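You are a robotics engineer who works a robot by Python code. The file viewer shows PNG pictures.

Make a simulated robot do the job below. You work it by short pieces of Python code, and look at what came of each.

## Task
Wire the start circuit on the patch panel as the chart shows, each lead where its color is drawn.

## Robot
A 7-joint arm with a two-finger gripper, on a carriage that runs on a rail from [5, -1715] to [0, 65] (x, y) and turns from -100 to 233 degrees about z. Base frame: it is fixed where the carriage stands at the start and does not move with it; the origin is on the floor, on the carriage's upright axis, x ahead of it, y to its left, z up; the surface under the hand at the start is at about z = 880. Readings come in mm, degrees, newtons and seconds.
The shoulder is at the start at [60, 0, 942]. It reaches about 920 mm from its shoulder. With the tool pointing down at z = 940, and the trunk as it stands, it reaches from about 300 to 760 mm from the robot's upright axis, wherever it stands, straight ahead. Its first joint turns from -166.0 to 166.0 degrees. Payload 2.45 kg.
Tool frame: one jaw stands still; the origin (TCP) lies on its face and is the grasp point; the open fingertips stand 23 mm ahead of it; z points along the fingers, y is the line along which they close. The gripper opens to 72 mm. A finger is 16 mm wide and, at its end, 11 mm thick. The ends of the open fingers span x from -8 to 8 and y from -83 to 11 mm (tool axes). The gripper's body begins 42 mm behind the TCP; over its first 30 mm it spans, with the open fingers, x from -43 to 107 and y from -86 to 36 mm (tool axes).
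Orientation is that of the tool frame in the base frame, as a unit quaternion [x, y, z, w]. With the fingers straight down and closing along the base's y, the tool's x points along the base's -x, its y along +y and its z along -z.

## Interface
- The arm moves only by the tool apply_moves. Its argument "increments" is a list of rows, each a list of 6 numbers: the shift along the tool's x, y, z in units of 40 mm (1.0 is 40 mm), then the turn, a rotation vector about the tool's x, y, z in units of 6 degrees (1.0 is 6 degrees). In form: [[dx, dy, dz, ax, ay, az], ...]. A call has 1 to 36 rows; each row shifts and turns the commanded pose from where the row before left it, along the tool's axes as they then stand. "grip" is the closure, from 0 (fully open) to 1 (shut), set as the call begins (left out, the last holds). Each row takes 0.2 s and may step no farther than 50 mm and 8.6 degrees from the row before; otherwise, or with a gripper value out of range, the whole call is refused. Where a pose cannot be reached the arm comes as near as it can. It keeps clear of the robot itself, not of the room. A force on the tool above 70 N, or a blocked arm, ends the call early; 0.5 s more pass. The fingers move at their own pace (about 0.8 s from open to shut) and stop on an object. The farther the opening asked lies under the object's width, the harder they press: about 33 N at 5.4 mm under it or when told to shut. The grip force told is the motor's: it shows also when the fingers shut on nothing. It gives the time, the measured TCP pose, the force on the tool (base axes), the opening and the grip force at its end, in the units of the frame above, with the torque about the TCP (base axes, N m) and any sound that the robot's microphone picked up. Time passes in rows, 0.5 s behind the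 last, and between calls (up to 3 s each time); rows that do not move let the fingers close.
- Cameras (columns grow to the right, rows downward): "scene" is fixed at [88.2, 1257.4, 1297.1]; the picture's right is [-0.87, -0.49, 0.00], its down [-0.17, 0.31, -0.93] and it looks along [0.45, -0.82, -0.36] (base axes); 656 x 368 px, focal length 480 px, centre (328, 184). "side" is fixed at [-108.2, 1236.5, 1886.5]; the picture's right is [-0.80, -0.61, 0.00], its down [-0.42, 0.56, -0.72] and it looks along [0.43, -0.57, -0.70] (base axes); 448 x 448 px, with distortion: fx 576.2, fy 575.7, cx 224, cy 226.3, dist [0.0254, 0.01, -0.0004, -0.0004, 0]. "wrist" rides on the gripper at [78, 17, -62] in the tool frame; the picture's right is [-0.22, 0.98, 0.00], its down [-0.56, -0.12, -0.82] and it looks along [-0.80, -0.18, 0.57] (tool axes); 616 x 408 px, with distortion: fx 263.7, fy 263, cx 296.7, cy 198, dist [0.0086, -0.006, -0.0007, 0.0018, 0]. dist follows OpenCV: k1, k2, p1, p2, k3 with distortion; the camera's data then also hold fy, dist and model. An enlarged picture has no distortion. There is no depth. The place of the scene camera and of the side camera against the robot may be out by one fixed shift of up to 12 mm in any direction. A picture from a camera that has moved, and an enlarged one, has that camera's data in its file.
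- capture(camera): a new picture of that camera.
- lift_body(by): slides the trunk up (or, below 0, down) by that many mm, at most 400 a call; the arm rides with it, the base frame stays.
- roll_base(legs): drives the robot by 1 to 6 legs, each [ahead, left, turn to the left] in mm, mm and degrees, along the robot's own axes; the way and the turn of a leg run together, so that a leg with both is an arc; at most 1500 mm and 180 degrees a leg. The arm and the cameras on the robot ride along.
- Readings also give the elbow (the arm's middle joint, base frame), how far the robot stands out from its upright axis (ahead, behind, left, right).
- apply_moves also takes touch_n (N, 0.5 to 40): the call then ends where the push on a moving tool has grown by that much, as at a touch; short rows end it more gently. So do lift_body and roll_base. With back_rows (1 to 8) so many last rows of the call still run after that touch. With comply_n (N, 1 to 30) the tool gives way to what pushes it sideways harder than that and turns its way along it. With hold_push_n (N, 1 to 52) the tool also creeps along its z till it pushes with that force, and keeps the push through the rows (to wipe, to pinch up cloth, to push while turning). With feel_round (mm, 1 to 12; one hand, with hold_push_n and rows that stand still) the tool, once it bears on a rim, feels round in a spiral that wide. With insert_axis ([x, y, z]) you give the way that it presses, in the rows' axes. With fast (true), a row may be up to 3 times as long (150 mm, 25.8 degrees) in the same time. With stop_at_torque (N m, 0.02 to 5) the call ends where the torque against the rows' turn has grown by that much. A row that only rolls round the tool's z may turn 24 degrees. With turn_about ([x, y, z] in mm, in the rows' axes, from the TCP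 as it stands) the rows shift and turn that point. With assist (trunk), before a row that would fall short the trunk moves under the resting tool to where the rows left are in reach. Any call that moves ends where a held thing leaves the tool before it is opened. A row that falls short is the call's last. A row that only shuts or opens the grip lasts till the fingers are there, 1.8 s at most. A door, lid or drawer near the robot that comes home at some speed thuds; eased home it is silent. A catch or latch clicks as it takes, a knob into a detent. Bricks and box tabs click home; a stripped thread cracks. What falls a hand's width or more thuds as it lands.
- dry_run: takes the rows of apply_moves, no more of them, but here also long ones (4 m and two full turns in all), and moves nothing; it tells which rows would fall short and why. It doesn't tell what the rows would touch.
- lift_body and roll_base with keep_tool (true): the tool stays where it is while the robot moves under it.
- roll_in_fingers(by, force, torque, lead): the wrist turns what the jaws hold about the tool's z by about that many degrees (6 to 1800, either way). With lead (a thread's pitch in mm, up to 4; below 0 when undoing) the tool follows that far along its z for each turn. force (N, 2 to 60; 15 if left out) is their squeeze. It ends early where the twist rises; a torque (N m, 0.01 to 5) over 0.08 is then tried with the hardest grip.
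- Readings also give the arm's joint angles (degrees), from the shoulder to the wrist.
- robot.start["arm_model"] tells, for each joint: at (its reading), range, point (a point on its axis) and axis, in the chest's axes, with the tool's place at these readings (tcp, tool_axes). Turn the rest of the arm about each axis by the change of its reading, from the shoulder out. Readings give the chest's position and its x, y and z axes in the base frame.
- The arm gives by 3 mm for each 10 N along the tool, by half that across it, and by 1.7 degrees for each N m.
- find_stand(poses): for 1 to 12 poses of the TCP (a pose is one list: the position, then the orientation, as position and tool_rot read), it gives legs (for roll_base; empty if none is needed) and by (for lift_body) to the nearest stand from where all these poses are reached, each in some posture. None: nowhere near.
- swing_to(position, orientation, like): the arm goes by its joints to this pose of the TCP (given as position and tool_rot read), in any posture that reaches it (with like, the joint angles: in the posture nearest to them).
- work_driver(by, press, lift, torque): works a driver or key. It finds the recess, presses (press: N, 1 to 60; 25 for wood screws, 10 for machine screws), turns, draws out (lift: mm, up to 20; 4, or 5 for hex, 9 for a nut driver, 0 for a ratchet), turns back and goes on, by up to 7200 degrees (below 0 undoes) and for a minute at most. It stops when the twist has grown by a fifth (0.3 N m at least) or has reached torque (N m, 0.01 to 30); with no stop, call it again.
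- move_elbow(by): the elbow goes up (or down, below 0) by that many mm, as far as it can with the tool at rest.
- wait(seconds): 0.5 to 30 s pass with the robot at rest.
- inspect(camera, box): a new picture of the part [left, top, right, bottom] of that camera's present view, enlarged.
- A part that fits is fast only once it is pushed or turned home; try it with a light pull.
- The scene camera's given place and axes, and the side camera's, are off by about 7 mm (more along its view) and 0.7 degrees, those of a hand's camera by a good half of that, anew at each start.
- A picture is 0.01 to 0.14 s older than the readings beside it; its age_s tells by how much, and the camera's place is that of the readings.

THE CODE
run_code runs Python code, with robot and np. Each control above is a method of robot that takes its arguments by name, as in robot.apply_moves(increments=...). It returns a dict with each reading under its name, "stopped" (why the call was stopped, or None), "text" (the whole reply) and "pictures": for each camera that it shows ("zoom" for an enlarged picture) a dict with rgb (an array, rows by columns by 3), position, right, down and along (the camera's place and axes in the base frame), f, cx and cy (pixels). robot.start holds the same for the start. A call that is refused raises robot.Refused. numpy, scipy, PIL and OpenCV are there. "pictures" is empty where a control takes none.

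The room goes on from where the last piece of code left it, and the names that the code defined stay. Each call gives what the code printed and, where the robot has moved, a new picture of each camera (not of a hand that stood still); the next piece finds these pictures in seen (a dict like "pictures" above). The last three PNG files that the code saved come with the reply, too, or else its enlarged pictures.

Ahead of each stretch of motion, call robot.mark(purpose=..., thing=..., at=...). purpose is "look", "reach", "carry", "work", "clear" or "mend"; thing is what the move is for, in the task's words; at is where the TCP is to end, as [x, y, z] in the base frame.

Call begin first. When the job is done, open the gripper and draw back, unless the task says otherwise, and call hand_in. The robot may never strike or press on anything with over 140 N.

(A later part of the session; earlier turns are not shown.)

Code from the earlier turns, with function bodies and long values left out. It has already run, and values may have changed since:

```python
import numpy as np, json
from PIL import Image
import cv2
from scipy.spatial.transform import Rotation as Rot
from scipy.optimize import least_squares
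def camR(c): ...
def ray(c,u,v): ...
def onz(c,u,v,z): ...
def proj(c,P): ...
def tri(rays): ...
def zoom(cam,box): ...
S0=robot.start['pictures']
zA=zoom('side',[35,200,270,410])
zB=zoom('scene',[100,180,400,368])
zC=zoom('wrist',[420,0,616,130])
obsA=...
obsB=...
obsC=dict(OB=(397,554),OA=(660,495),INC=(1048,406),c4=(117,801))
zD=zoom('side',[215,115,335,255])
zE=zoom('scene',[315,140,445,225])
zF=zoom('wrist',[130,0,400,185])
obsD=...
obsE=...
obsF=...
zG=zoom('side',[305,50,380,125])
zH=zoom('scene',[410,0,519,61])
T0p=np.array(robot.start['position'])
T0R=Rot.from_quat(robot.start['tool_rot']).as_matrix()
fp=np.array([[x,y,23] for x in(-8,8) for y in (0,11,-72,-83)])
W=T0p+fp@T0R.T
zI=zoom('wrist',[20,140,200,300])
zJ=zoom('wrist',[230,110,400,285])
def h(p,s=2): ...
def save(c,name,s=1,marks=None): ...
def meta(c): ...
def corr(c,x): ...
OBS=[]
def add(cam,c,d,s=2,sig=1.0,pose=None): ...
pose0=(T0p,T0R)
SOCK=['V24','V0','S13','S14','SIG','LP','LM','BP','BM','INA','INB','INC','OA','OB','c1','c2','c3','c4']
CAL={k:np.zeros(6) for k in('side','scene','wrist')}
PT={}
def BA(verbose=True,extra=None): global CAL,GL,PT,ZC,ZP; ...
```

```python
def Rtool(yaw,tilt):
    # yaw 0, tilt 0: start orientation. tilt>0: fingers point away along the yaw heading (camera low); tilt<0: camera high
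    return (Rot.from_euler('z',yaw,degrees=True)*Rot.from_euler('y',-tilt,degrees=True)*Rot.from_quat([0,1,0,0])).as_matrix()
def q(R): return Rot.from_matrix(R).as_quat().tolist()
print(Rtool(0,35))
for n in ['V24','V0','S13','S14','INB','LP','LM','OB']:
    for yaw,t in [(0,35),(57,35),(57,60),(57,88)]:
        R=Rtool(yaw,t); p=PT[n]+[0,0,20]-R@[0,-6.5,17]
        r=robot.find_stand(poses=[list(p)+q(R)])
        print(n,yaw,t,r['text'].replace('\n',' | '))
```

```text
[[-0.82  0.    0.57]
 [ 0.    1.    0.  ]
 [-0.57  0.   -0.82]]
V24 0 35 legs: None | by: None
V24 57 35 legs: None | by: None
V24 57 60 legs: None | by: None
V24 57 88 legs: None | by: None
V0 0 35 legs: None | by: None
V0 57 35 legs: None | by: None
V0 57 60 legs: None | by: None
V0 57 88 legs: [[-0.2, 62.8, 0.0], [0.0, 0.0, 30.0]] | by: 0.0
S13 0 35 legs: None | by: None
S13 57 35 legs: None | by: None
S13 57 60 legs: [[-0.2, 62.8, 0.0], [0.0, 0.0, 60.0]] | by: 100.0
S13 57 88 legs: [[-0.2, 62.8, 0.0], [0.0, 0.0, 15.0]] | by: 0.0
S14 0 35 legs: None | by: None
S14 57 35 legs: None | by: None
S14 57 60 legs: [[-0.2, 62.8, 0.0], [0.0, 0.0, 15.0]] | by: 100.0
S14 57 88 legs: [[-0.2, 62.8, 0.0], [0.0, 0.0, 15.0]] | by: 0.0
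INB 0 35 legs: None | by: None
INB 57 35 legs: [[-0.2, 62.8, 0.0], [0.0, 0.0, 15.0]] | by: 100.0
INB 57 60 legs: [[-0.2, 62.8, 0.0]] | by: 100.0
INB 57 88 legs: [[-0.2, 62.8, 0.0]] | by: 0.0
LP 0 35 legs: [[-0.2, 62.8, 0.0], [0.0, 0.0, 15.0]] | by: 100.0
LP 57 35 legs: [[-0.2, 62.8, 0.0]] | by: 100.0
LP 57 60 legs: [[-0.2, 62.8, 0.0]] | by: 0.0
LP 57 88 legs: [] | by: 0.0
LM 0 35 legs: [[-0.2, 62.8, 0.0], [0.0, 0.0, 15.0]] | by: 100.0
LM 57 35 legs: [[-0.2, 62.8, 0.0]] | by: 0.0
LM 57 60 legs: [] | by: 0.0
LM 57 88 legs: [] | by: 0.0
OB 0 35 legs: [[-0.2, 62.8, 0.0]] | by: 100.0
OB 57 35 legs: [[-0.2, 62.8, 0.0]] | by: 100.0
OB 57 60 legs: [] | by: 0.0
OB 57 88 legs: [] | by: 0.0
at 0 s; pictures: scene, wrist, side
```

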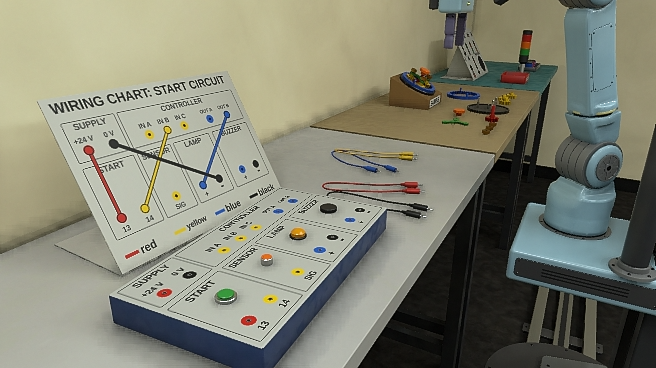

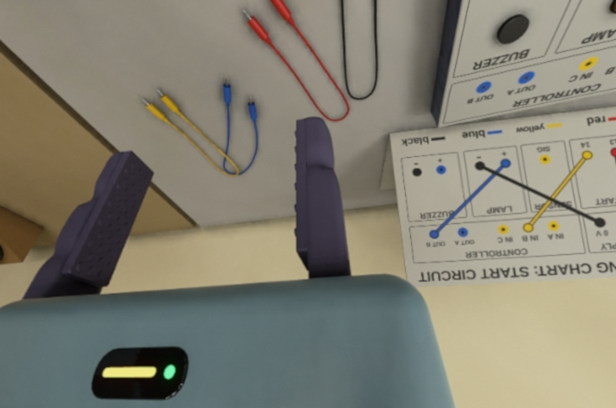

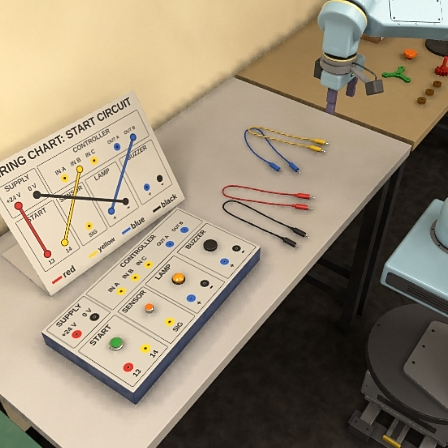

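```python
def rows_between(p0,R0,p1,R1,step=40.,rot=7.0,n=None):
    dp=np.array(p1)-np.array(p0); rv=Rot.from_matrix(R0.T@R1).as_rotvec()
    if n is None: n=max(1,int(np.ceil(max(np.linalg.norm(dp)/step,np.degrees(np.linalg.norm(rv))/rot))))
    rows=[];R=R0
    for i in range(n):
        rows.append(list(R.T@dp/n/40)+list(np.degrees(rv)/n/6)); R=R@Rot.from_rotvec(rv/n).as_matrix()
    return rows
for t,z in [(88,945),(75,895)]:
    R=Rtool(0,t)
    rows=rows_between(T0p,T0R,[860,0,z],R,n=12)+rows_between([860,0,z],R,[1000,0,z],R,n=14)
    r=robot.dry_run(increments=rows); print(t,r['text'])
```

```text
88 would fall short: row 24, 25, 26 (row 24: the arm is stretched; short by 5.0 mm and 0.0 degrees; no clear posture reaches the last pose from here; with assist the robot looks for a place from which the rows are in reach)
75 would fall short: row 23, 24, 25, 26 (row 23: the arm is stretched; short by 4.0 mm and 0.0 degrees; no clear posture reaches the last pose from here; with assist the robot looks for a place from which the rows are in reach)
at 0 s; pictures: scene, wrist, side
```

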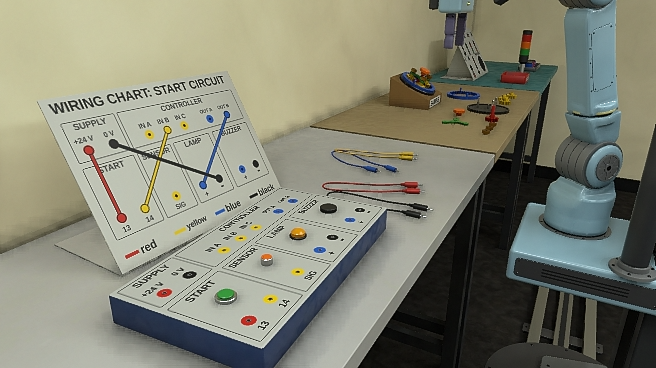

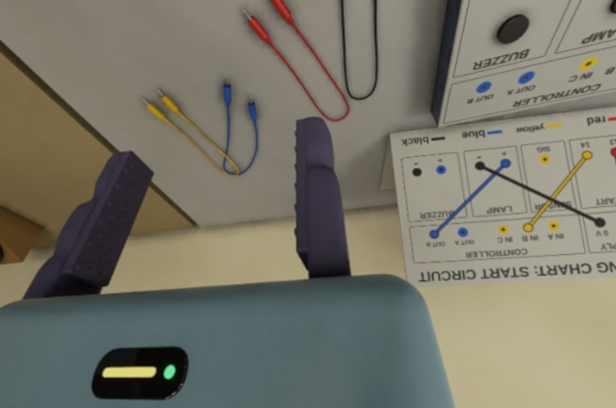

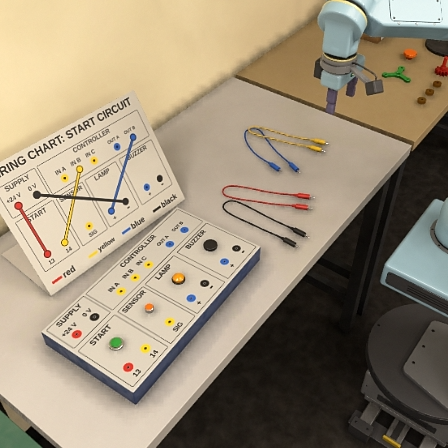

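```python
AM=robot.start['arm_model']; Q0=np.array(AM['at']); AX=np.array(AM['axis']); AX/=np.linalg.norm(AX,axis=1)[:,None]; JP=np.array(AM['point']); LIM=np.array(AM['range'])
TR0=np.array(AM['tool_axes']).T; TP0=np.array(AM['tcp'])
def fk(qd,full=False):
    R=np.eye(3);t=np.zeros(3);ax=[];pt=[]
    for i in range(7):
        ax.append(R@AX[i]);pt.append(R@JP[i]+t)
        Ri=Rot.from_rotvec(AX[i]*np.radians(qd[i]-Q0[i])).as_matrix()
        t=R@(JP[i]-Ri@JP[i])+t;R=R@Ri
    return (R@TP0+t,R@TR0,np.array(ax),np.array(pt)) if full else (R@TP0+t,R@TR0)
for e in [0,2,5,10,15,20,30]:
    p,R,ax,pt=fk([0,0,0,e,0,0,0],True); print(e,np.linalg.norm(pt[5]-pt[1]),pt[3],pt[5],np.linalg.norm(p-pt[5]))
print(R,ax)
def C(c,cam): return corr(c,CAL[cam])
def tri2(a,b,s=2): return tri([ray(C(a[0],'side'),*h(a[1],s)),ray(C(b[0],'scene'),*h(b[1],s))])
for n,a,b in [('START top',(307,591),(560,446)),('SENS top',(433,455),(720,300)),('LAMP top',(545,338),(844,194)),('BUZ top',(667,217),(963,107))]:
    print(n,tri2((zA,a),(zB,b)))
for n,a,b in [('box bottom',(104,315),(229,108)),('cam corner',(735,543),(1016,38))]:
    p,e=tri2((zG,a),(zH,b)); print(n,T0R.T@(p-T0p),e)
print('table edge',[onz(C(S0['side'],'side'),u,v,882) for u,v in [(411,144),(300,268),(140,447),(269,84),(2,420),(237,78)]])
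print('chart',onz(C(zA,'side'),*h((60,413)),882),onz(C(zA,'side'),*h((571,41)),882))
cab=dict(R=[(571,511),(450,500),(330,475),(240,460),(170,452),(130,460),(113,487),(130,517),(200,536),(330,555),(450,572),(556,578)],
K=[(548,721),(440,672),(330,617),(230,563),(175,549),(135,558),(117,585),(135,620),(220,667),(340,720),(484,783)],
Y=[(679,159),(590,145),(480,115),(380,85),(320,75),(290,80),(281,95),(300,118),(380,139),(500,170),(657,202)],
B=[(533,300),(470,245),(415,185),(375,125),(345,95),(310,86),(270,96),(255,130),(275,195),(330,258),(406,304)])
for k,v in cab.items():
    pts=np.array([onz(C(zD,'side'),*h(p),884) for p in v]); print(k,np.linalg.norm(np.diff(pts,axis=0),axis=1).sum(),pts[:,:2].round().tolist())
z1=zoom('scene',[480,130,656,368]);z2=zoom('side',[300,170,448,448]);save(z1,'a.png',2);save(z2,'b.png',2)
```

```text
0 730.0494164048258 [ 98.3   0.  405.9] [ 60.06   0.04 730.05] 181.6001085410721
2 731.2751505979576 [ 98.3   0.  405.9] [ 71.4    0.04 731.19] 181.60010854107236
5 732.7011895491428 [ 98.3   0.  405.9] [ 88.46   0.04 732.15] 181.60010854107207
10 733.9754695141104 [ 98.3   0.  405.9] [116.93   0.04 731.76] 181.6001085410722
15 733.8697408596177 [ 98.3   0.  405.9] [145.26   0.04 728.9 ] 181.60010854107222
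20 732.3842122712323 [ 98.3   0.  405.9] [173.24   0.04 723.58] 181.60010854107247
30 725.2882060430591 [ 98.3   0.  405.9] [227.26   0.04 705.74] 181.60010854107222
[[ 0.87  0.    0.5 ]
 [-0.    1.    0.  ]
 [-0.5  -0.    0.87]] [[ 0.    0.   -1.  ]
 [ 0.    1.    0.  ]
 [ 0.   -0.    1.  ]
 [ 0.    1.   -0.  ]
 [ 0.5   0.    0.87]
 [ 0.25  0.87  0.43]
 [ 0.5   0.    0.87]]
START top (array([455.67, 862.87, 939.42]), [0.06, 0.06])
SENS top (array([461.2 , 764.35, 943.85]), [0.09, 0.09])
LAMP top (array([466.53, 668.48, 945.1 ]), [0.13, 0.13])
BUZ top (array([474.54, 550.88, 938.01]), [0.26, 0.26])
box bottom [-42.34  12.84 -47.54] [0.09, 0.09]
cam corner [ 80.42  31.09 -59.29] [0.51, 0.51]
table edge [array([ 302.69, -141.03,  882.  ]), array([300.91, 444.07, 882.  ]), array([300.05, 967.89, 882.  ]), array([ 808.77, -167.97,  882.  ]), array([ 535.23, 1083.21,  882.  ]), array([ 914.67, -135.87,  882.  ])]
chart [689.28 840.92 882.  ] [663.35 421.78 882.  ]
R 394.2944997327328 [[446.0, 243.0], [489.0, 267.0], [536.0, 283.0], [571.0, 298.0], [597.0, 311.0], [607.0, 325.0], [602.0, 342.0], [586.0, 353.0], [556.0, 345.0], [508.0, 323.0], [465.0, 302.0], [429.0, 280.0]]
K 386.9853509072504 [[388.0, 349.0], [436.0, 352.0], [487.0, 352.0], [537.0, 351.0], [560.0, 357.0], [569.0, 371.0], [565.0, 388.0], [547.0, 400.0], [505.0, 401.0], [451.0, 397.0], [389.0, 391.0]]
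Y 388.8237102416104 [[537.0, 13.0], [575.0, 28.0], [627.0, 39.0], [677.0, 47.0], [703.0, 57.0], [712.0, 68.0], [709.0, 80.0], [691.0, 90.0], [653.0, 81.0], [596.0, 68.0], [528.0, 46.0]]
B 380.64896001055314 [[533.0, 138.0], [576.0, 122.0], [620.0, 100.0], [661.0, 74.0], [685.0, 63.0], [702.0, 67.0], [712.0, 84.0], [702.0, 109.0], [666.0, 144.0], [620.0, 166.0], [575.0, 173.0]]
at 0 s; pictures: a.png, b.png
```

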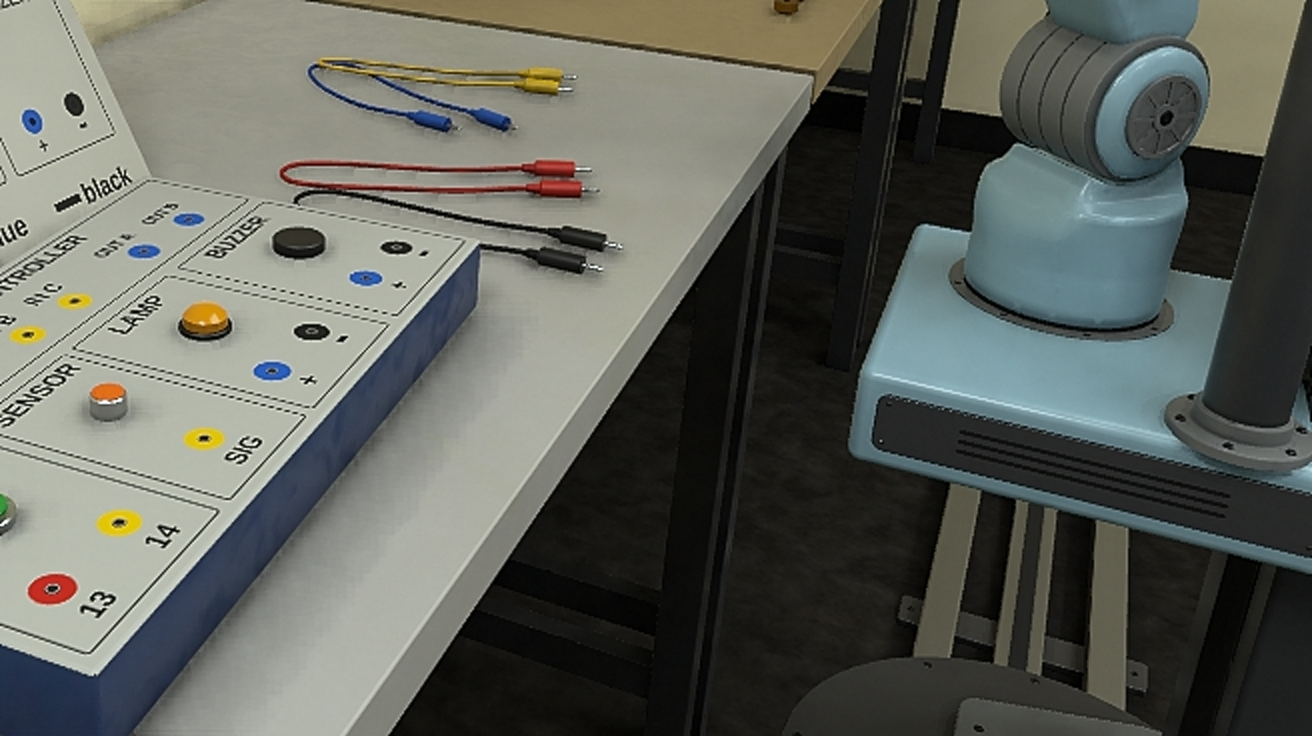

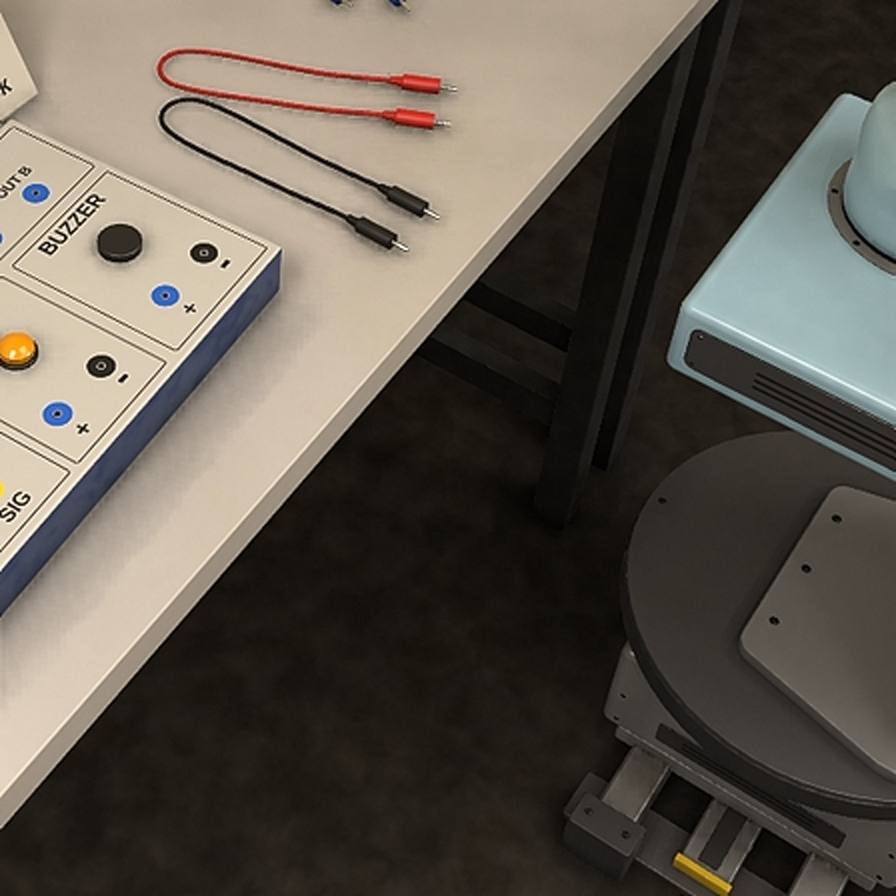

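```python
ST={}
def upd(r,show=True):
    global ST
    ST=r
    if show: print({k:v for k,v in r.items() if k not in('text','pictures','chest axes','stands out')})
    return r
def pose(r=None):
    r=r or ST; return np.array(r['position'],float),Rot.from_quat(r['tool_rot']).as_matrix()
robot.mark(purpose='reach',thing='red lead, first plug',at=[405,268,905])
upd(robot.roll_base(legs=[[-0.3,66,0],[0,0,57]],keep_tool=True)); print(ST['text'])
upd(robot.lift_body(by=78,keep_tool=True)); print(ST['text'])
```

```text
{'stopped': None, 'time_s': 9.9, 'position': [346.4, 303.7, 1233.8], 'tool_rot': [0.005, 1.0, 0.001, 0.001], 'ft_force': [0.5, 0.1, -0.6], 'moment': [-0.03, 0.0, -0.01], 'gripper_width': 71.9, 'gripper_force': 0.1, 'joint angles': [-4.6, 1.5, -30.6, 83.3, -38.4, 117.1, -8.0], 'elbow': [70.6, 144.5, 1349.3], 'trunk travel left (down, up)': [-425.0, 165.0], 'robot x, y, heading': [-1.1, 64.0, 56.4], 'chest position': [-0.2, 62.8, 941.7]}
time_s: 9.9
position: [346.4, 303.7, 1233.8]
tool_rot: [0.005, 1.0, 0.001, 0.001]
ft_force: [0.5, 0.1, -0.6]
moment: [-0.03, 0.0, -0.01]
gripper_width: 71.9
gripper_force: 0.1
joint angles: [-4.6, 1.5, -30.6, 83.3, -38.4, 117.1, -8.0]
elbow: [70.6, 144.5, 1349.3]
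trunk travel left (down, up): [-425.0, 165.0]
robot x, y, heading: [-1.1, 64.0, 56.4]
stands out: [454.0, 1722.0, 243.0, 1202.0]
chest position: [-0.2, 62.8, 941.7]
chest axes: [[0.5515, 0.8342, 0.0], [-0.8342, 0.5515, 0.0], [0.0, 0.0, 1.0]]
{'stopped': None, 'time_s': 11.7, 'position': [347.2, 304.8, 1234.1], 'tool_rot': [0.005, 1.0, 0.001, 0.001], 'ft_force': [0.1, -0.1, 0.5], 'moment': [-0.01, 0.01, 0.04], 'gripper_width': 71.9, 'gripper_force': 0.0, 'joint angles': [-6.6, 0.4, -31.9, 98.3, -29.4, 97.5, 2.2], 'elbow': [65.3, 136.2, 1426.0], 'trunk travel left (down, up)': [-503.0, 87.0], 'robot x, y, heading': [-1.1, 64.0, 56.4], 'chest position': [-0.2, 62.6, 1019.9]}
time_s: 11.7
position: [347.2, 304.8, 1234.1]
tool_rot: [0.005, 1.0, 0.001, 0.001]
ft_force: [0.1, -0.1, 0.5]
moment: [-0.01, 0.01, 0.04]
gripper_width: 71.9
gripper_force: 0.0
joint angles: [-6.6, 0.4, -31.9, 98.3, -29.4, 97.5, 2.2]
elbow: [65.3, 136.2, 1426.0]
trunk travel left (down, up): [-503.0, 87.0]
robot x, y, heading: [-1.1, 64.0, 56.4]
stands out: [457.0, 1722.0, 243.0, 1203.0]
chest position: [-0.2, 62.6, 1019.9]
chest axes: [[0.5516, 0.8341, 0.0], [-0.8341, 0.5516, 0.0], [0.0, 0.0, 1.0]]
at 12 s; pictures: scene, wrist, side
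```

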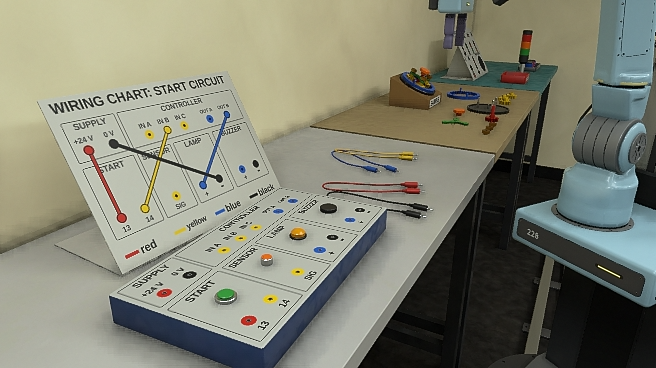

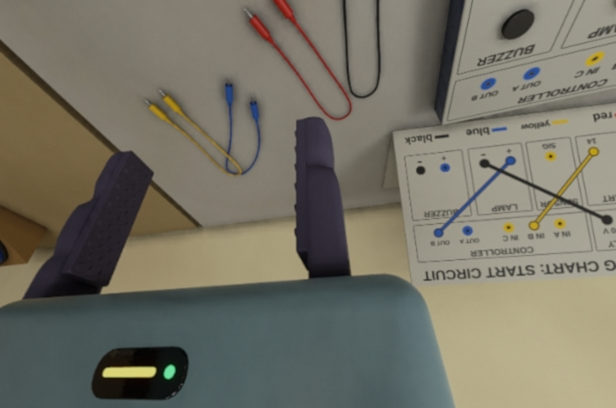

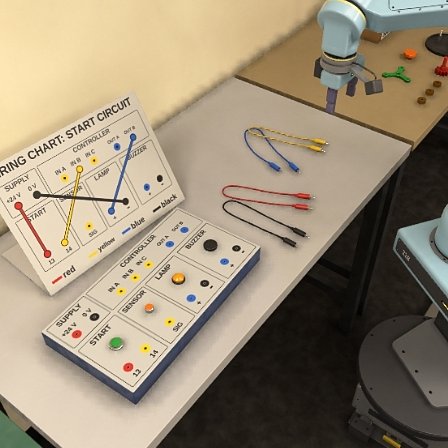

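```python
def RT(psi,t):
    # camera side leads along heading psi; t>0 fingers point along psi (camera on top); t<0 fingers point back (pick)
    return (Rot.from_euler('z',psi,degrees=True)*Rot.from_euler('y',-t,degrees=True)*Rot.from_quat([1,0,0,0])).as_matrix()
def chest(): return np.array(ST['chest position']),np.array(ST['chest axes']).T
def FK(qd):
    cp,cR=chest();p,R,ax,pt=fk(qd,True); return cp+cR@p,cR@R,ax@cR.T,cp+pt@cR.T
print(FK(ST['joint angles'])[0],ST['position'])
def ik(p,R,q0,it=60):
    qd=np.array(q0,float)
    for _ in range(it):
        p1,R1,ax,pt=FK(qd)
        e=np.r_[p-p1,200*Rot.from_matrix(R@R1.T).as_rotvec()]
        if np.linalg.norm(e)<.05:break
        J=np.r_[np.cross(ax,p1-pt).T,200*ax.T]
        dq=J.T@np.linalg.solve(J@J.T+25*np.eye(6),e); dq=np.degrees(dq); dq*=min(1,8/np.abs(dq).max())
        qd=np.clip(qd+dq,LIM[:,0],LIM[:,1])
    return qd,np.linalg.norm(e)
def path(way,step=35.,rot=7.0):
    # way: list of (p,psi,t); straight pieces, returns poses
    out=[]
    for (p0,a0,t0),(p1,a1,t1) in zip(way[:-1],way[1:]):
        p0=np.array(p0,float);p1=np.array(p1,float)
        n=max(1,int(np.ceil(max(np.linalg.norm(p1-p0)/step,np.hypot(a1-a0,t1-t0)/rot))))
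        for i in range(1,n+1):
            s=i/n; out.append((p0+(p1-p0)*s,RT(a0+(a1-a0)*s,t0+(t1-t0)*s)))
    return out
def sim(poses,q0=None,every=6):
    qd=np.array(ST['joint angles'] if q0 is None else q0,float)
    for i,(p,R) in enumerate(poses):
        qd,e=ik(p,R,qd)
        if i%every==0 or i==len(poses)-1 or e>.5: print(i,p.round(),qd.round(),round(e,1),'elbow',FK(qd)[3][3].round())
    return qd
p0,R0=pose()
for a0 in(180,-180):
    print('from',a0)
    way=[(p0,a0,0),([430,280,960],25,-30),([415,270,910],25,-30),([480,330,1380],40,55),([420,560,1400],55,60),([400,860,1000],63,60)]
    sim(path(way))
```

```text
[ 346.11  304.56 1233.05] [347.2, 304.8, 1234.1]
from 180
0 [ 351.  304. 1222.] [ -7.   1. -32. 100. -29.  94.  10.] 0.0 elbow [  68.  136. 1425.]
6 [ 372.  297. 1151.] [ -7.   5. -33. 109. -29.  77.  59.] 0.0 elbow [  81.  163. 1422.]
12 [ 394.  291. 1079.] [ -8.  17. -38. 110. -26.  75.  96.] 0.0 elbow [ 120.  237. 1398.]
18 [ 416.  284. 1008.] [ -2.  34. -43. 105. -15.  84. 116.] 0.0 elbow [ 185.  312. 1341.]
24 [415. 270. 910.] [  4.  47. -43. 106.   1.  84. 127.] 0.0 elbow [ 248.  348. 1274.]
30 [ 443.  296. 1111.] [-11.  19. -55. 105.   1.  69. 134.] 0.0 elbow [ 120.  240. 1397.]
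36 [ 471.  321. 1313.] [-21.   0. -57.  93.   2.  54. 142.] 0.0 elbow [  69.  129. 1426.]
42 [ 446.  461. 1391.] [-26.   7. -52.  81.  16.  48. 140.] 0.0 elbow [  72.  178. 1420.]
48 [ 416.  620. 1320.] [-24.  20. -42.  78.  33.  36. 137.] 0.0 elbow [  85.  273. 1391.]
54 [ 408.  740. 1160.] [-16.  36. -23.  78.  55.  16. 126.] 0.0 elbow [ 126.  361. 1330.]
60 [ 400.  860. 1000.] [-14.  60. -16.  57.  62.   9. 126.] 0.0 elbow [ 164.  458. 1193.]
from -180
0 [ 350.  304. 1225.] [ -6.   1. -32. 100. -29.  95.  -4.] 0.0 elbow [  67.  136. 1425.]
6 [ 367.  299. 1170.] [ -4.   1. -33. 109. -18.  75. -42.] 0.0 elbow [  70.  136. 1425.]
12 [ 383.  294. 1115.] [  3.   6. -34. 114.   1.  67. -98.] 0.0 elbow [  96.  162. 1420.]
18 [ 400.  289. 1061.] [  16.   17.  -27.  112.    6.   76. -152.] 0.0 elbow [ 160.  198. 1398.]
24 [ 416.  284. 1006.] [  53.   29.   21.  105.  -20.   81. -172.] 0.0 elbow [ 259.  141. 1358.]
29 [430. 280. 960.] [  75.   60.   73.  100.  -77.  112. -172.] 2.9 elbow [ 384.   33. 1210.]
30 [422. 275. 935.] [  76.   63.   72.  103.  -78.  108. -169.] 0.0 elbow [ 390.   26. 1196.]
36 [ 438.  291. 1078.] [  87.   49.   92.  106.  -80.   97. -166.] 0.0 elbow [ 316.  -11. 1286.]
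42 [ 466.  317. 1279.] [  98.   43.  114.   96.  -85.   85. -169.] 0.0 elbow [ 255.  -34. 1329.]
48 [ 454.  429. 1389.] [  82.   40.  114.   83.  -89.   73. -166.] 0.0 elbow [ 269.   36. 1343.]
54 [ 417.  600. 1347.] [  53.   42.   98.   76.  -96.   65. -158.] 0.0 elbow [ 298.  165. 1325.]
60 [ 409.  720. 1187.] [  37.   54.   83.   79. -114.   54. -138.] 0.0 elbow [ 334.  259. 1253.]
66 [ 401.  840. 1027.] [  20.   72.   73.   62. -126.   46. -134.] 0.0 elbow [ 324.  375. 1134.]
67 [ 400.  860. 1000.] [  17.   75.   73.   57. -126.   44. -135.] 0.0 elbow [ 313.  394. 1111.]
at 12 s; pictures: none, as the robot has not moved
```

```python
from scipy.interpolate import PchipInterpolator
def psit(R,near=None):
    y=R[:,1]; psi=np.degrees(np.arctan2(y[0],-y[1]))
    if near is not None: psi+=360*np.round((near-psi)/360)
    hd=np.array([np.cos(np.radians(psi)),np.sin(np.radians(psi)),0])
    return psi,np.degrees(np.arctan2(R[:,2]@hd,-R[2,2]))
def plan(way,step=35.,rot=7.0,near=None,nmin=1,ease=True):
    p0,R0=pose(); a0,t0=psit(R0,way[0][1] if near is None else near)
    err=Rot.from_matrix(RT(a0,t0).T@R0).as_rotvec()
    X=np.array([list(p0)+[a0,t0]]+[list(p)+[a,t] for p,a,t in way],float)
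    cost=lambda D:np.maximum(np.linalg.norm(D[:,:3],axis=1)/step,np.linalg.norm(D[:,3:],axis=1)/rot)
    s=np.r_[0,np.cumsum(np.maximum(cost(np.diff(X,axis=0)),1e-6))]
    f=PchipInterpolator(s,X); ss=np.linspace(0,s[-1],400); L=np.r_[0,np.cumsum(cost(np.diff(f(ss),axis=0)))]
    n=max(nmin,int(np.ceil(L[-1]+(1 if ease and L[-1]>2 else 0))))
    w=np.ones(n)
    if ease and n>3: w[0]=w[-1]=.5
    u=np.cumsum(w)/w.sum(); Y=f(np.interp(u*L[-1],L,ss))
    return [(y[:3],RT(y[3],y[4])@Rot.from_rotvec(err*(1-k)).as_matrix()) for y,k in zip(Y,u)]
def torows(poses,start=None):
    p,R=start or pose(); rows=[]
    for p1,R1 in poses:
        rows.append([float(v) for v in np.r_[R.T@(p1-p)/40,np.degrees(Rot.from_matrix(R.T@R1).as_rotvec())/6]]); p,R=p1,R1
    return rows
def brief(r=None):
    r=r or ST; p,R=pose(r); a,t=psit(R)
    print('stop',r['stopped'],'t',r['time_s'],'p',p,'psi/t/roll %.1f %.1f %.1f'%(a,t,np.degrees(np.arcsin(R[2,1]))),'F',r['ft_force'],'M',r['moment'],'w',r['gripper_width'],r['gripper_force'],'q',r['joint angles'],'chest',r['chest position'],
      {k:v for k,v in r.items() if k not in('stopped','text','pictures','time_s','position','tool_rot','ft_force','moment','gripper_width','gripper_force','joint angles','elbow','trunk travel left (down, up)','robot x, y, heading','stands out','chest position','chest axes')})
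def dry(poses):
    rows=torows(poses); print(len(rows),'rows:',robot.dry_run(increments=rows[:36])['text'])
def run(poses,grip=None,**kw):
    rows=torows(poses)
    for i in range(0,len(rows),36):
        a=dict(kw); 
        if grip is not None: a['grip']=grip
        upd(robot.apply_moves(increments=rows[i:i+36],**a),False); brief()
        if ST['stopped']: break
    return ST
def gw(w): return 1-w/72.
def gpt(a,hh=5.5):
    a=np.radians(a); l=min(hh/np.sin(a),16); 
    A=np.array([8-l,23-(hh-l*np.sin(a))/np.cos(a)]); B=np.array([8,23-hh/np.cos(a)]); return (A+B)/2
def grasp_pose(tip,cone,a,clear=1.5,s_from_tip=35.,zc=None):
    d=(cone-tip); d[2]=0; d/=np.linalg.norm(d); psi=np.degrees(np.arctan2(d[1],d[0]))
    G=(tip+cone)/2+d*(s_from_tip-26.8); G[2]=ZC if zc is None else zc
    g=gpt(a); R=RT(psi,-a); return G-R@np.array([g[0],-6.5-clear,g[1]]),psi
pg,psi=grasp_pose(PT['R2t'],PT['R2c'],30); print(pg,psi,gpt(30))
pre=pg+[0,0,42]
ps=plan([(pre+[0,5,60],psi+12,-22),(pre,psi,-30)],near=180); dry(ps)
```

```text
[420.87 272.1  906.54] 25.199881844744567 [ 2.5  19.82]
24 rows: every row is in reach
at 12 s; pictures: scene, wrist, side
```

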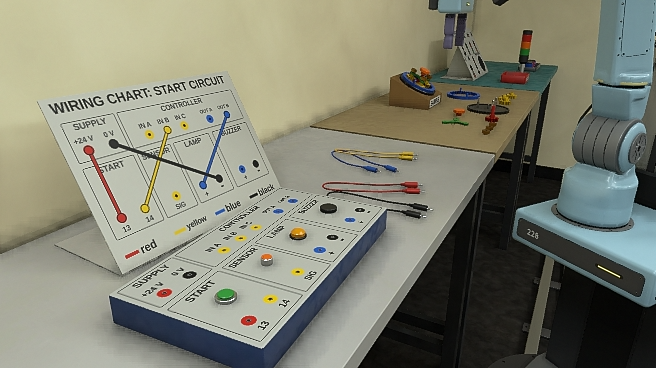

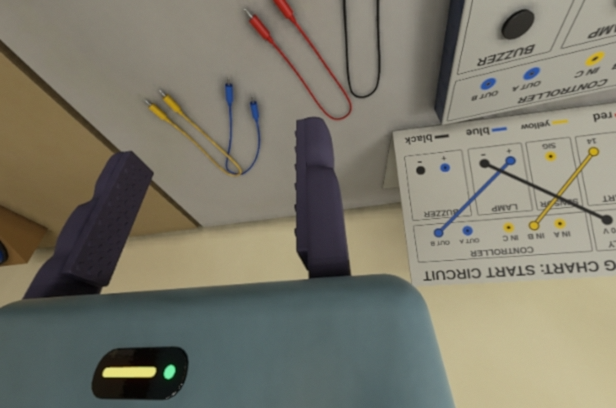

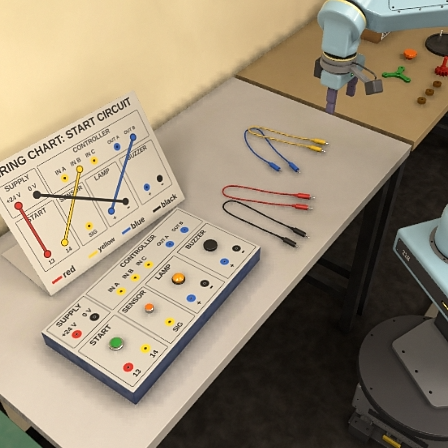

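```python
robot.mark(purpose='reach',thing='red lead, first plug',at=[float(v) for v in pg])
run(ps,grip=gw(26))
w1=robot.capture(camera='wrist')['pictures']['wrist']; pose1=pose()
z1=zoom('wrist',[130,20,430,220]); save(z1,'a.png',2,proj(C(z1,'wrist'),[PT[k] for k in('R1t','R1c','R2t','R2c','K1t','K1c','K2t','K2c')]))
z2=zoom('scene',[330,120,470,225]); save(z2,'b.png',2)
z3=zoom('side',[230,110,350,230]); save(z3,'c.png',2)
```

```text
stop None t 17.0 p [419.4 272.8 948. ] psi/t/roll 25.1 -29.9 0.1 F [0.0, -0.1, -0.8] M [0.0, -0.04, -0.03] w 26.2 0.0 q [3.6, 44.0, -44.5, 103.3, -4.5, 89.8, 126.2] chest [-0.4, 63.6, 1019.2] {"joints allow a turn about the tool's z of": [140.0, -360.0]}
at 17 s; pictures: scene, wrist, side, a.png, b.png, c.png
```

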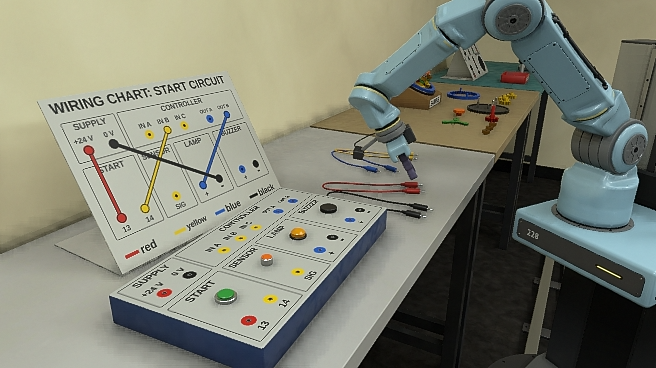

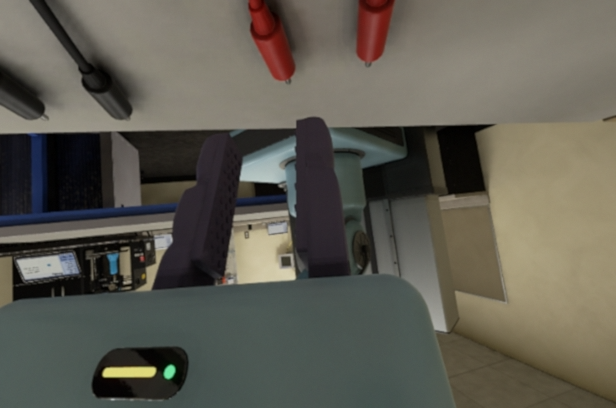

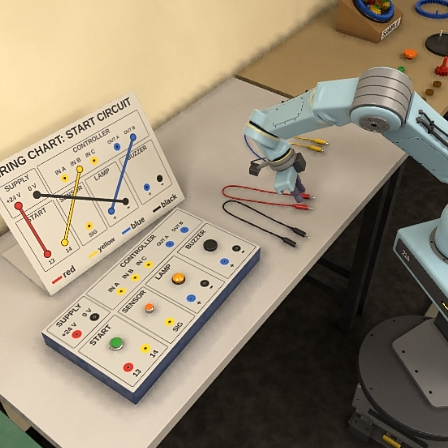

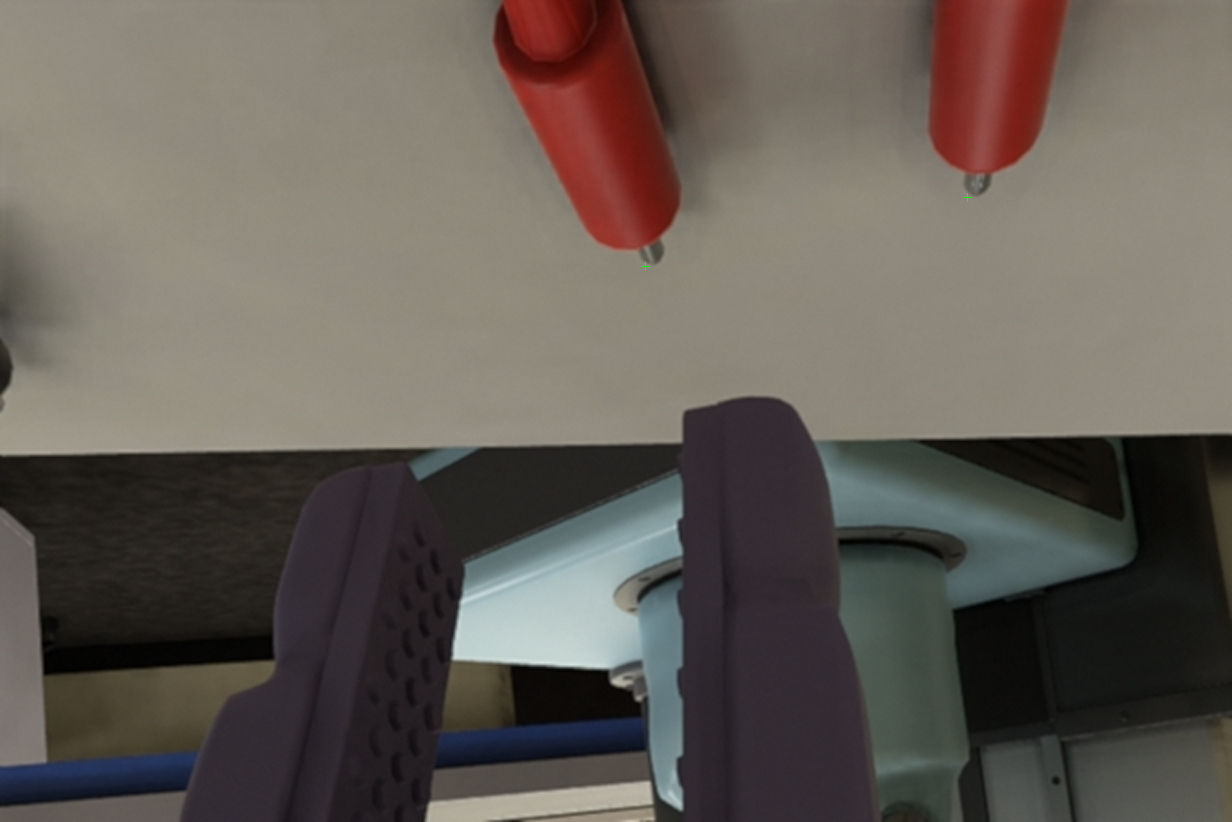

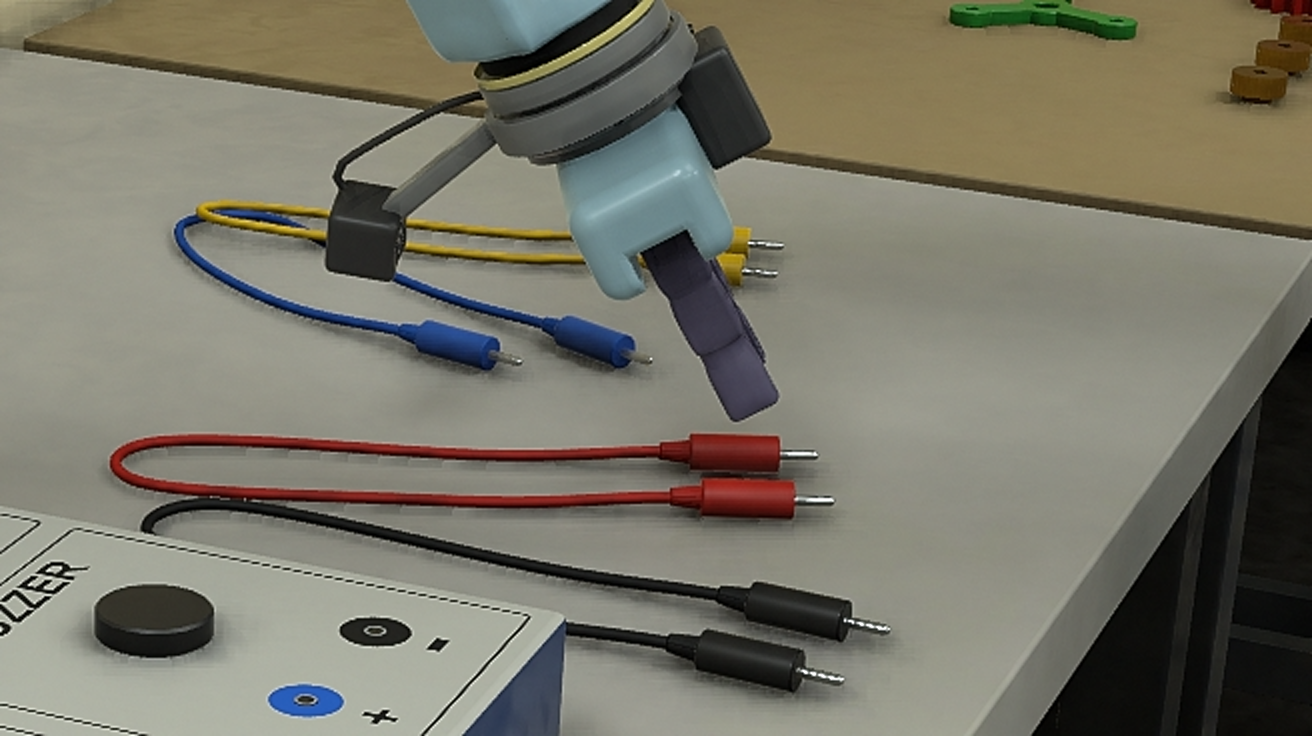

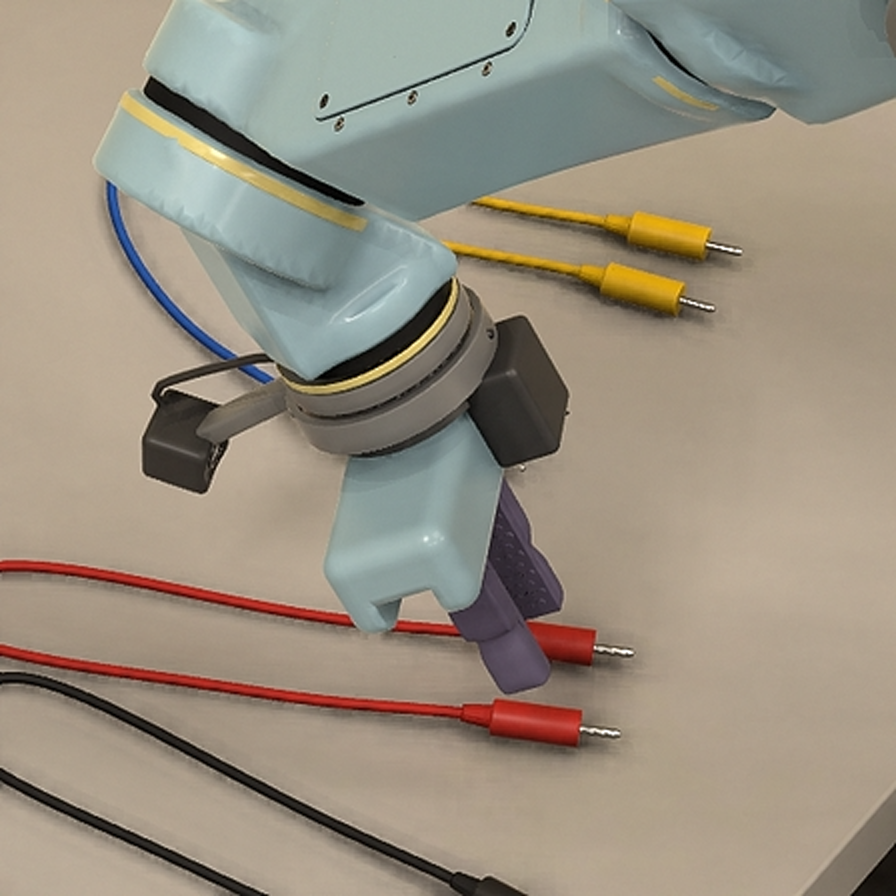

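```python
def BA(verbose=True,show=None):
    global CAL,PT,ZP,ZC,GL
    names=sorted({o[3] for o in OBS if not o[3].startswith('f_')})
    for n in names:
        if n not in PT:
            o=[o for o in OBS if o[3]==n][0]; PT[n]=onz(corr(o[1],CAL[o[0]]),*o[2],ZP if n in SOCK else ZC)
    x0=np.r_[CAL['side'],CAL['scene'],CAL['wrist'],ZP,ZC,GL,np.concatenate([PT[n] for n in names])]
    groups={}
    for o in OBS: groups.setdefault((o[0],json.dumps({k:np.array(v).tolist() for k,v in o[1].items()})),[]).append(o)
    def res(x,info=False):
        Cc={'side':x[0:6],'scene':x[6:12],'wrist':x[12:18]}; zp,zc,zu,hw,zt=x[18:23]
        pts=dict(zip(names,x[23:].reshape(-1,3)))
        def F(n,w): return np.array({'f_m+':(hw,-w,zt),'f_m-':(-hw,-w,zt),'f_u+':(hw,-w,zu),'f_u-':(-hw,-w,zu),'f_f+':(hw,0,zt),'f_f-':(-hw,0,zt),'f_g+':(hw,0,zu)}[n])
        r=[];inf=[]
        for (cam,_),os_ in groups.items():
            c=corr(os_[0][1],Cc[cam])
            Pw=np.array([o[5][0]+o[5][1]@F(o[3],o[5][2] if len(o[5])>2 else 71.9) if o[3].startswith('f_') else pts[o[3]] for o in os_])
            e=proj(c,Pw)-np.array([o[2] for o in os_])
            r.append((e/np.array([o[4] for o in os_])[:,None]).ravel())
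            if info: inf+=[(cam,o[3],ee) for o,ee in zip(os_,e)]
        if info: return inf
        for k,sr,st in(('side',.6,8),('scene',.6,8),('wrist',.4,4)): r+=[Cc[k][:3]/sr,Cc[k][3:]/st]
        r.append([(pts[n][2]-zp)/.2 for n in names if n in SOCK])
        r.append([(pts[n][2]-zc)/.4 for n in names if len(n)==3 and n[0] in 'YBRK' and n[2] in 'tc'])
        r.append([(hw-8)/.3,(zt-23)/.4,(zc-887)/8])
        return np.concatenate(r)
    s=least_squares(res,x0,loss='soft_l1',f_scale=2)
    x=s.x; CAL={'side':x[0:6],'scene':x[6:12],'wrist':x[12:18]}; ZP,ZC=x[18:20]; GL=x[20:23]
    PT.update(dict(zip(names,x[23:].reshape(-1,3))))
    cov=np.linalg.pinv(s.jac.T@s.jac); sd=np.sqrt(np.diag(cov))
    print('cost %.1f'%s.cost,CAL,'ZP,ZC %.2f %.2f'%(ZP,ZC),GL,'sd',sd[12:20])
    for i,n in enumerate(names):
        if show and n in show: print(n,PT[n],sd[23+3*i:26+3*i])
    print([(a,b,np.round(c,1).tolist()) for a,b,c in res(x,True) if np.linalg.norm(c)>2.2])
ps1=(pose1[0],pose1[1],26.2)
add('wrist',z1,dict(R2t=(654,260),R1t=(977,191)),sig=1.5)
add('wrist',z1,{'f_m+':(407,461),'f_m-':(466,565),'f_f+':(683,410)},sig=1.5,pose=ps1)
add('wrist',w1,dict(K1t=(129.5,118.5),K2t=(47,118.5),K1c=(84,66)),s=1,sig=1.0)
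add('side',z3,{'f_f-':(563,610)},sig=2,pose=ps1)
BA(show=['R2t','R2c','R1t','R1c','V24','S13','V0'])
p1,R1=pose1
for n,a,b in [('box lo far',(503,468),(716,169)),('box lo near',(563,455),(771,143)),('cam a',(143,472),(327,270)),('cam b',(206,493),(392,281))]:
    p,e=tri2((z3,a),(z2,b)); print(n,R1.T@(p-p1),e)
# plug outline check
def plugpts(tip,cone,r=6.5,L=(13.6,43.6)):
    d=(cone-tip)/np.linalg.norm(cone-tip); u=np.cross(d,[0.01,0.02,1]); u/=np.linalg.norm(u); v=np.cross(d,u)
    return np.array([tip,cone]+[tip+d*l+r*(u*np.cos(a)+v*np.sin(a)) for l in L for a in np.linspace(0,2*np.pi,12,endpoint=False)])
z4=zoom('wrist',[210,0,420,110]); save(z4,'a.png',2,proj(C(z4,'wrist'),np.r_[plugpts(PT['R2t'],PT['R2c']),plugpts(PT['R1t'],PT['R1c'])]))
z5=zoom('scene',[390,165,440,200]); fo=np.array([[x,y,23] for x in(-8,8) for y in(-26.2,-37.2)])@R1.T+p1
save(z5,'b.png',2,proj(C(z5,'scene'),np.r_[plugpts(PT['R2t'],PT['R2c']),fo]))
```

```text
cost 41.5 {'side': array([ 0.23,  0.68, -0.13, -2.83,  3.83, 18.62]), 'scene': array([ 0.08, -0.77,  0.4 , -6.85,  2.7 , -4.03]), 'wrist': array([-0.33, -0.07, -0.24, -1.49,  0.82,  8.73])} ZP,ZC 931.03 887.27 [-31.04   7.59  22.86] sd [0.1  0.14 0.11 0.26 0.42 0.43 1.02 0.61]
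R1c [444.95 245.28 887.25] [0.74 0.84 0.71]
R1t [396.39 222.64 887.6 ] [0.59 0.47 0.65]
R2c [427.62 282.8  887.35] [0.72 0.79 0.71]
R2t [378.67 260.09 887.51] [0.68 0.42 0.64]
S13 [404.18 883.73 931.04] [2.   1.24 1.04]
V0 [539.48 842.01 931.02] [1.88 1.39 1.04]
V24 [536.77 891.7  931.05] [2.03 1.44 1.04]
[('wrist', 'f_u+', [-0.3, -4.7]), ('wrist', 'f_f+', [-0.3, -2.8]), ('wrist', 'f_m+', [2.1, 2.3]), ('wrist', 'f_m-', [2.1, 3.2]), ('wrist', 'f_f+', [-4.9, 3.3])]
box lo far [-21.91 -14.79 -49.06] [0.07, 0.07]
box lo near [-41.15 -14.23 -47.63] [0.9, 0.9]
cam a [106.15  16.08 -68.7 ] [0.31, 0.31]
cam b [ 88.32  12.2  -56.1 ] [0.11, 0.11]
at 17 s; pictures: a.png, b.png
```

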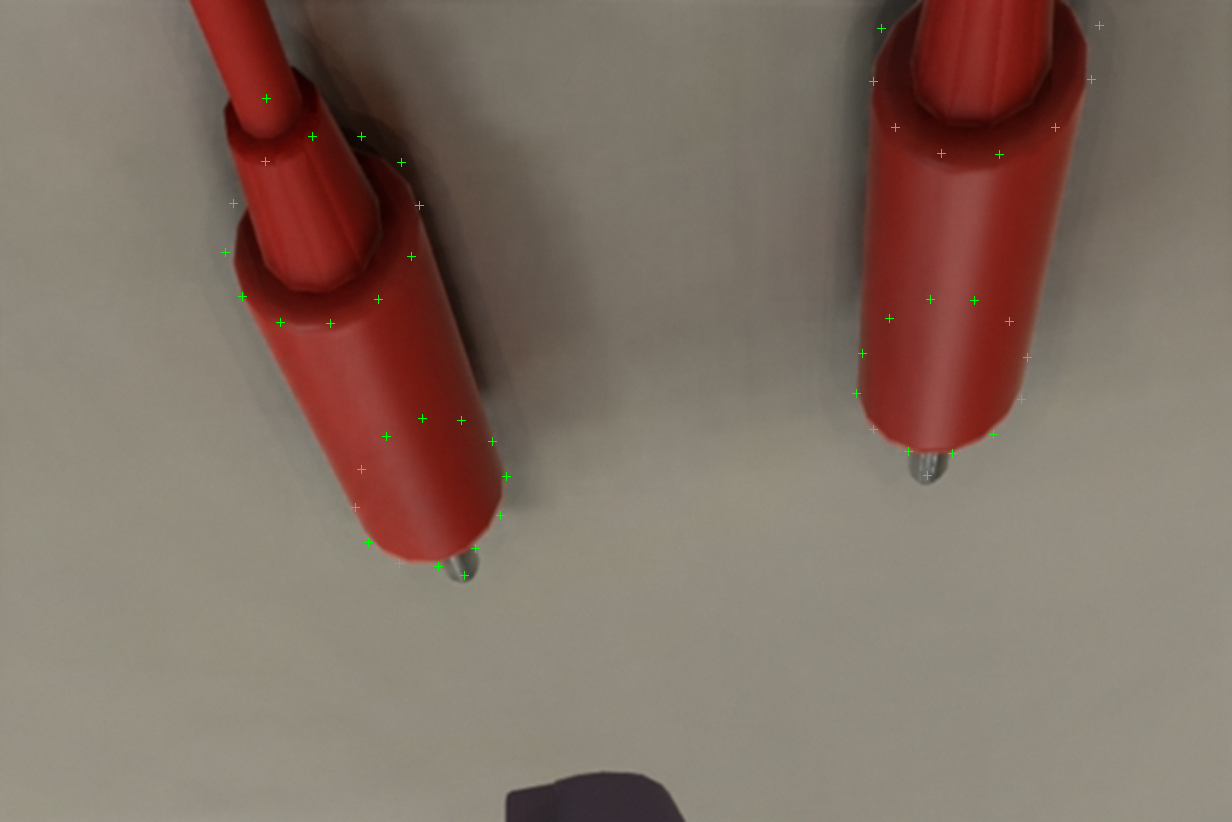

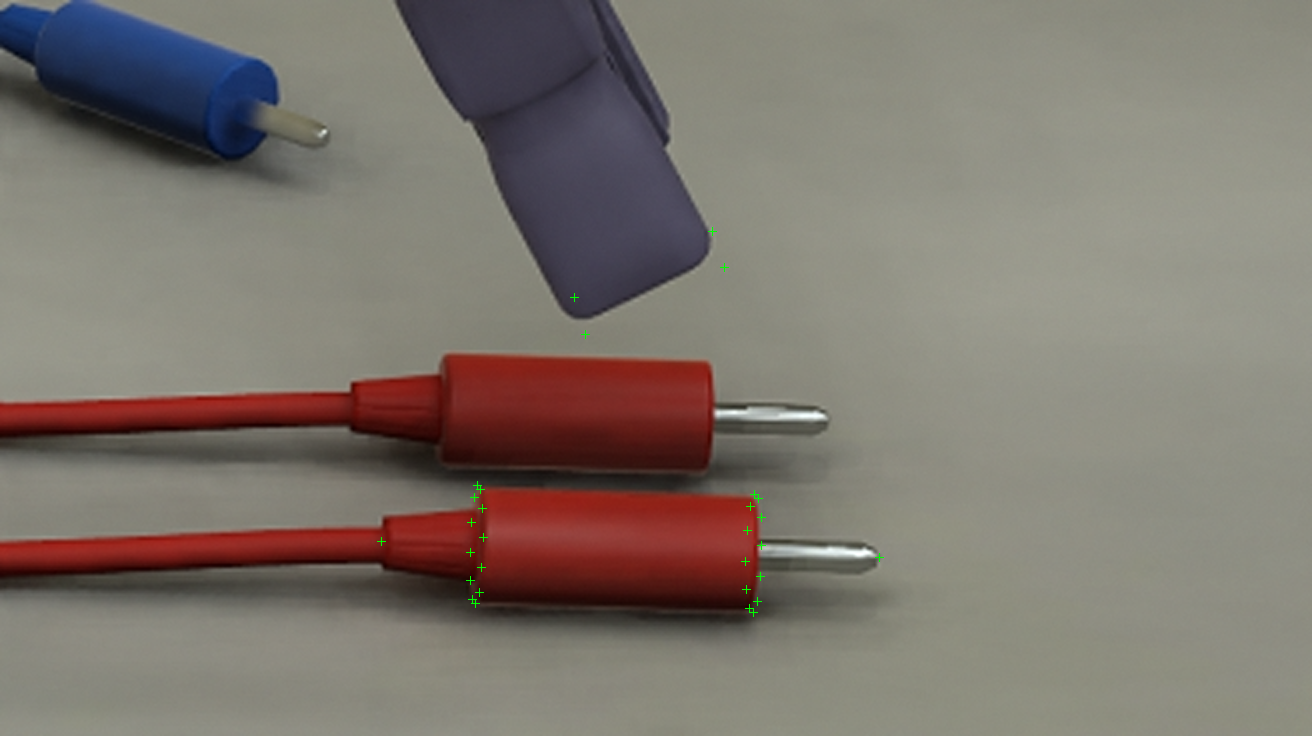

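```python
pg,psi=grasp_pose(PT['R2t'],PT['R2c'],30,clear=1.3,s_from_tip=34.5); print(pg,psi)
run(plan([(pg,psi,-30)],step=8),touch_n=5)
z4=zoom('wrist',[200,70,380,200]); save(z4,'a.png',2,proj(C(z4,'wrist'),plugpts(PT['R2t'],PT['R2c'])))
z5=zoom('scene',[390,165,440,200]); save(z5,'b.png',2)
```

```text
[420.44 270.87 905.69] 24.881435810761417
stop None t 19.1 p [420.6 270.9 904.5] psi/t/roll 24.7 -29.9 0.2 F [0.3, -1.0, -0.2] M [0.02, 0.03, 0.01] w 26.2 0.0 q [4.6, 48.4, -43.4, 104.6, 1.0, 84.3, 126.3] chest [-0.1, 63.6, 1019.2] {"joints allow a turn about the tool's z of": [140.0, -360.0]}
at 19 s; pictures: scene, wrist, side, a.png, b.png
```

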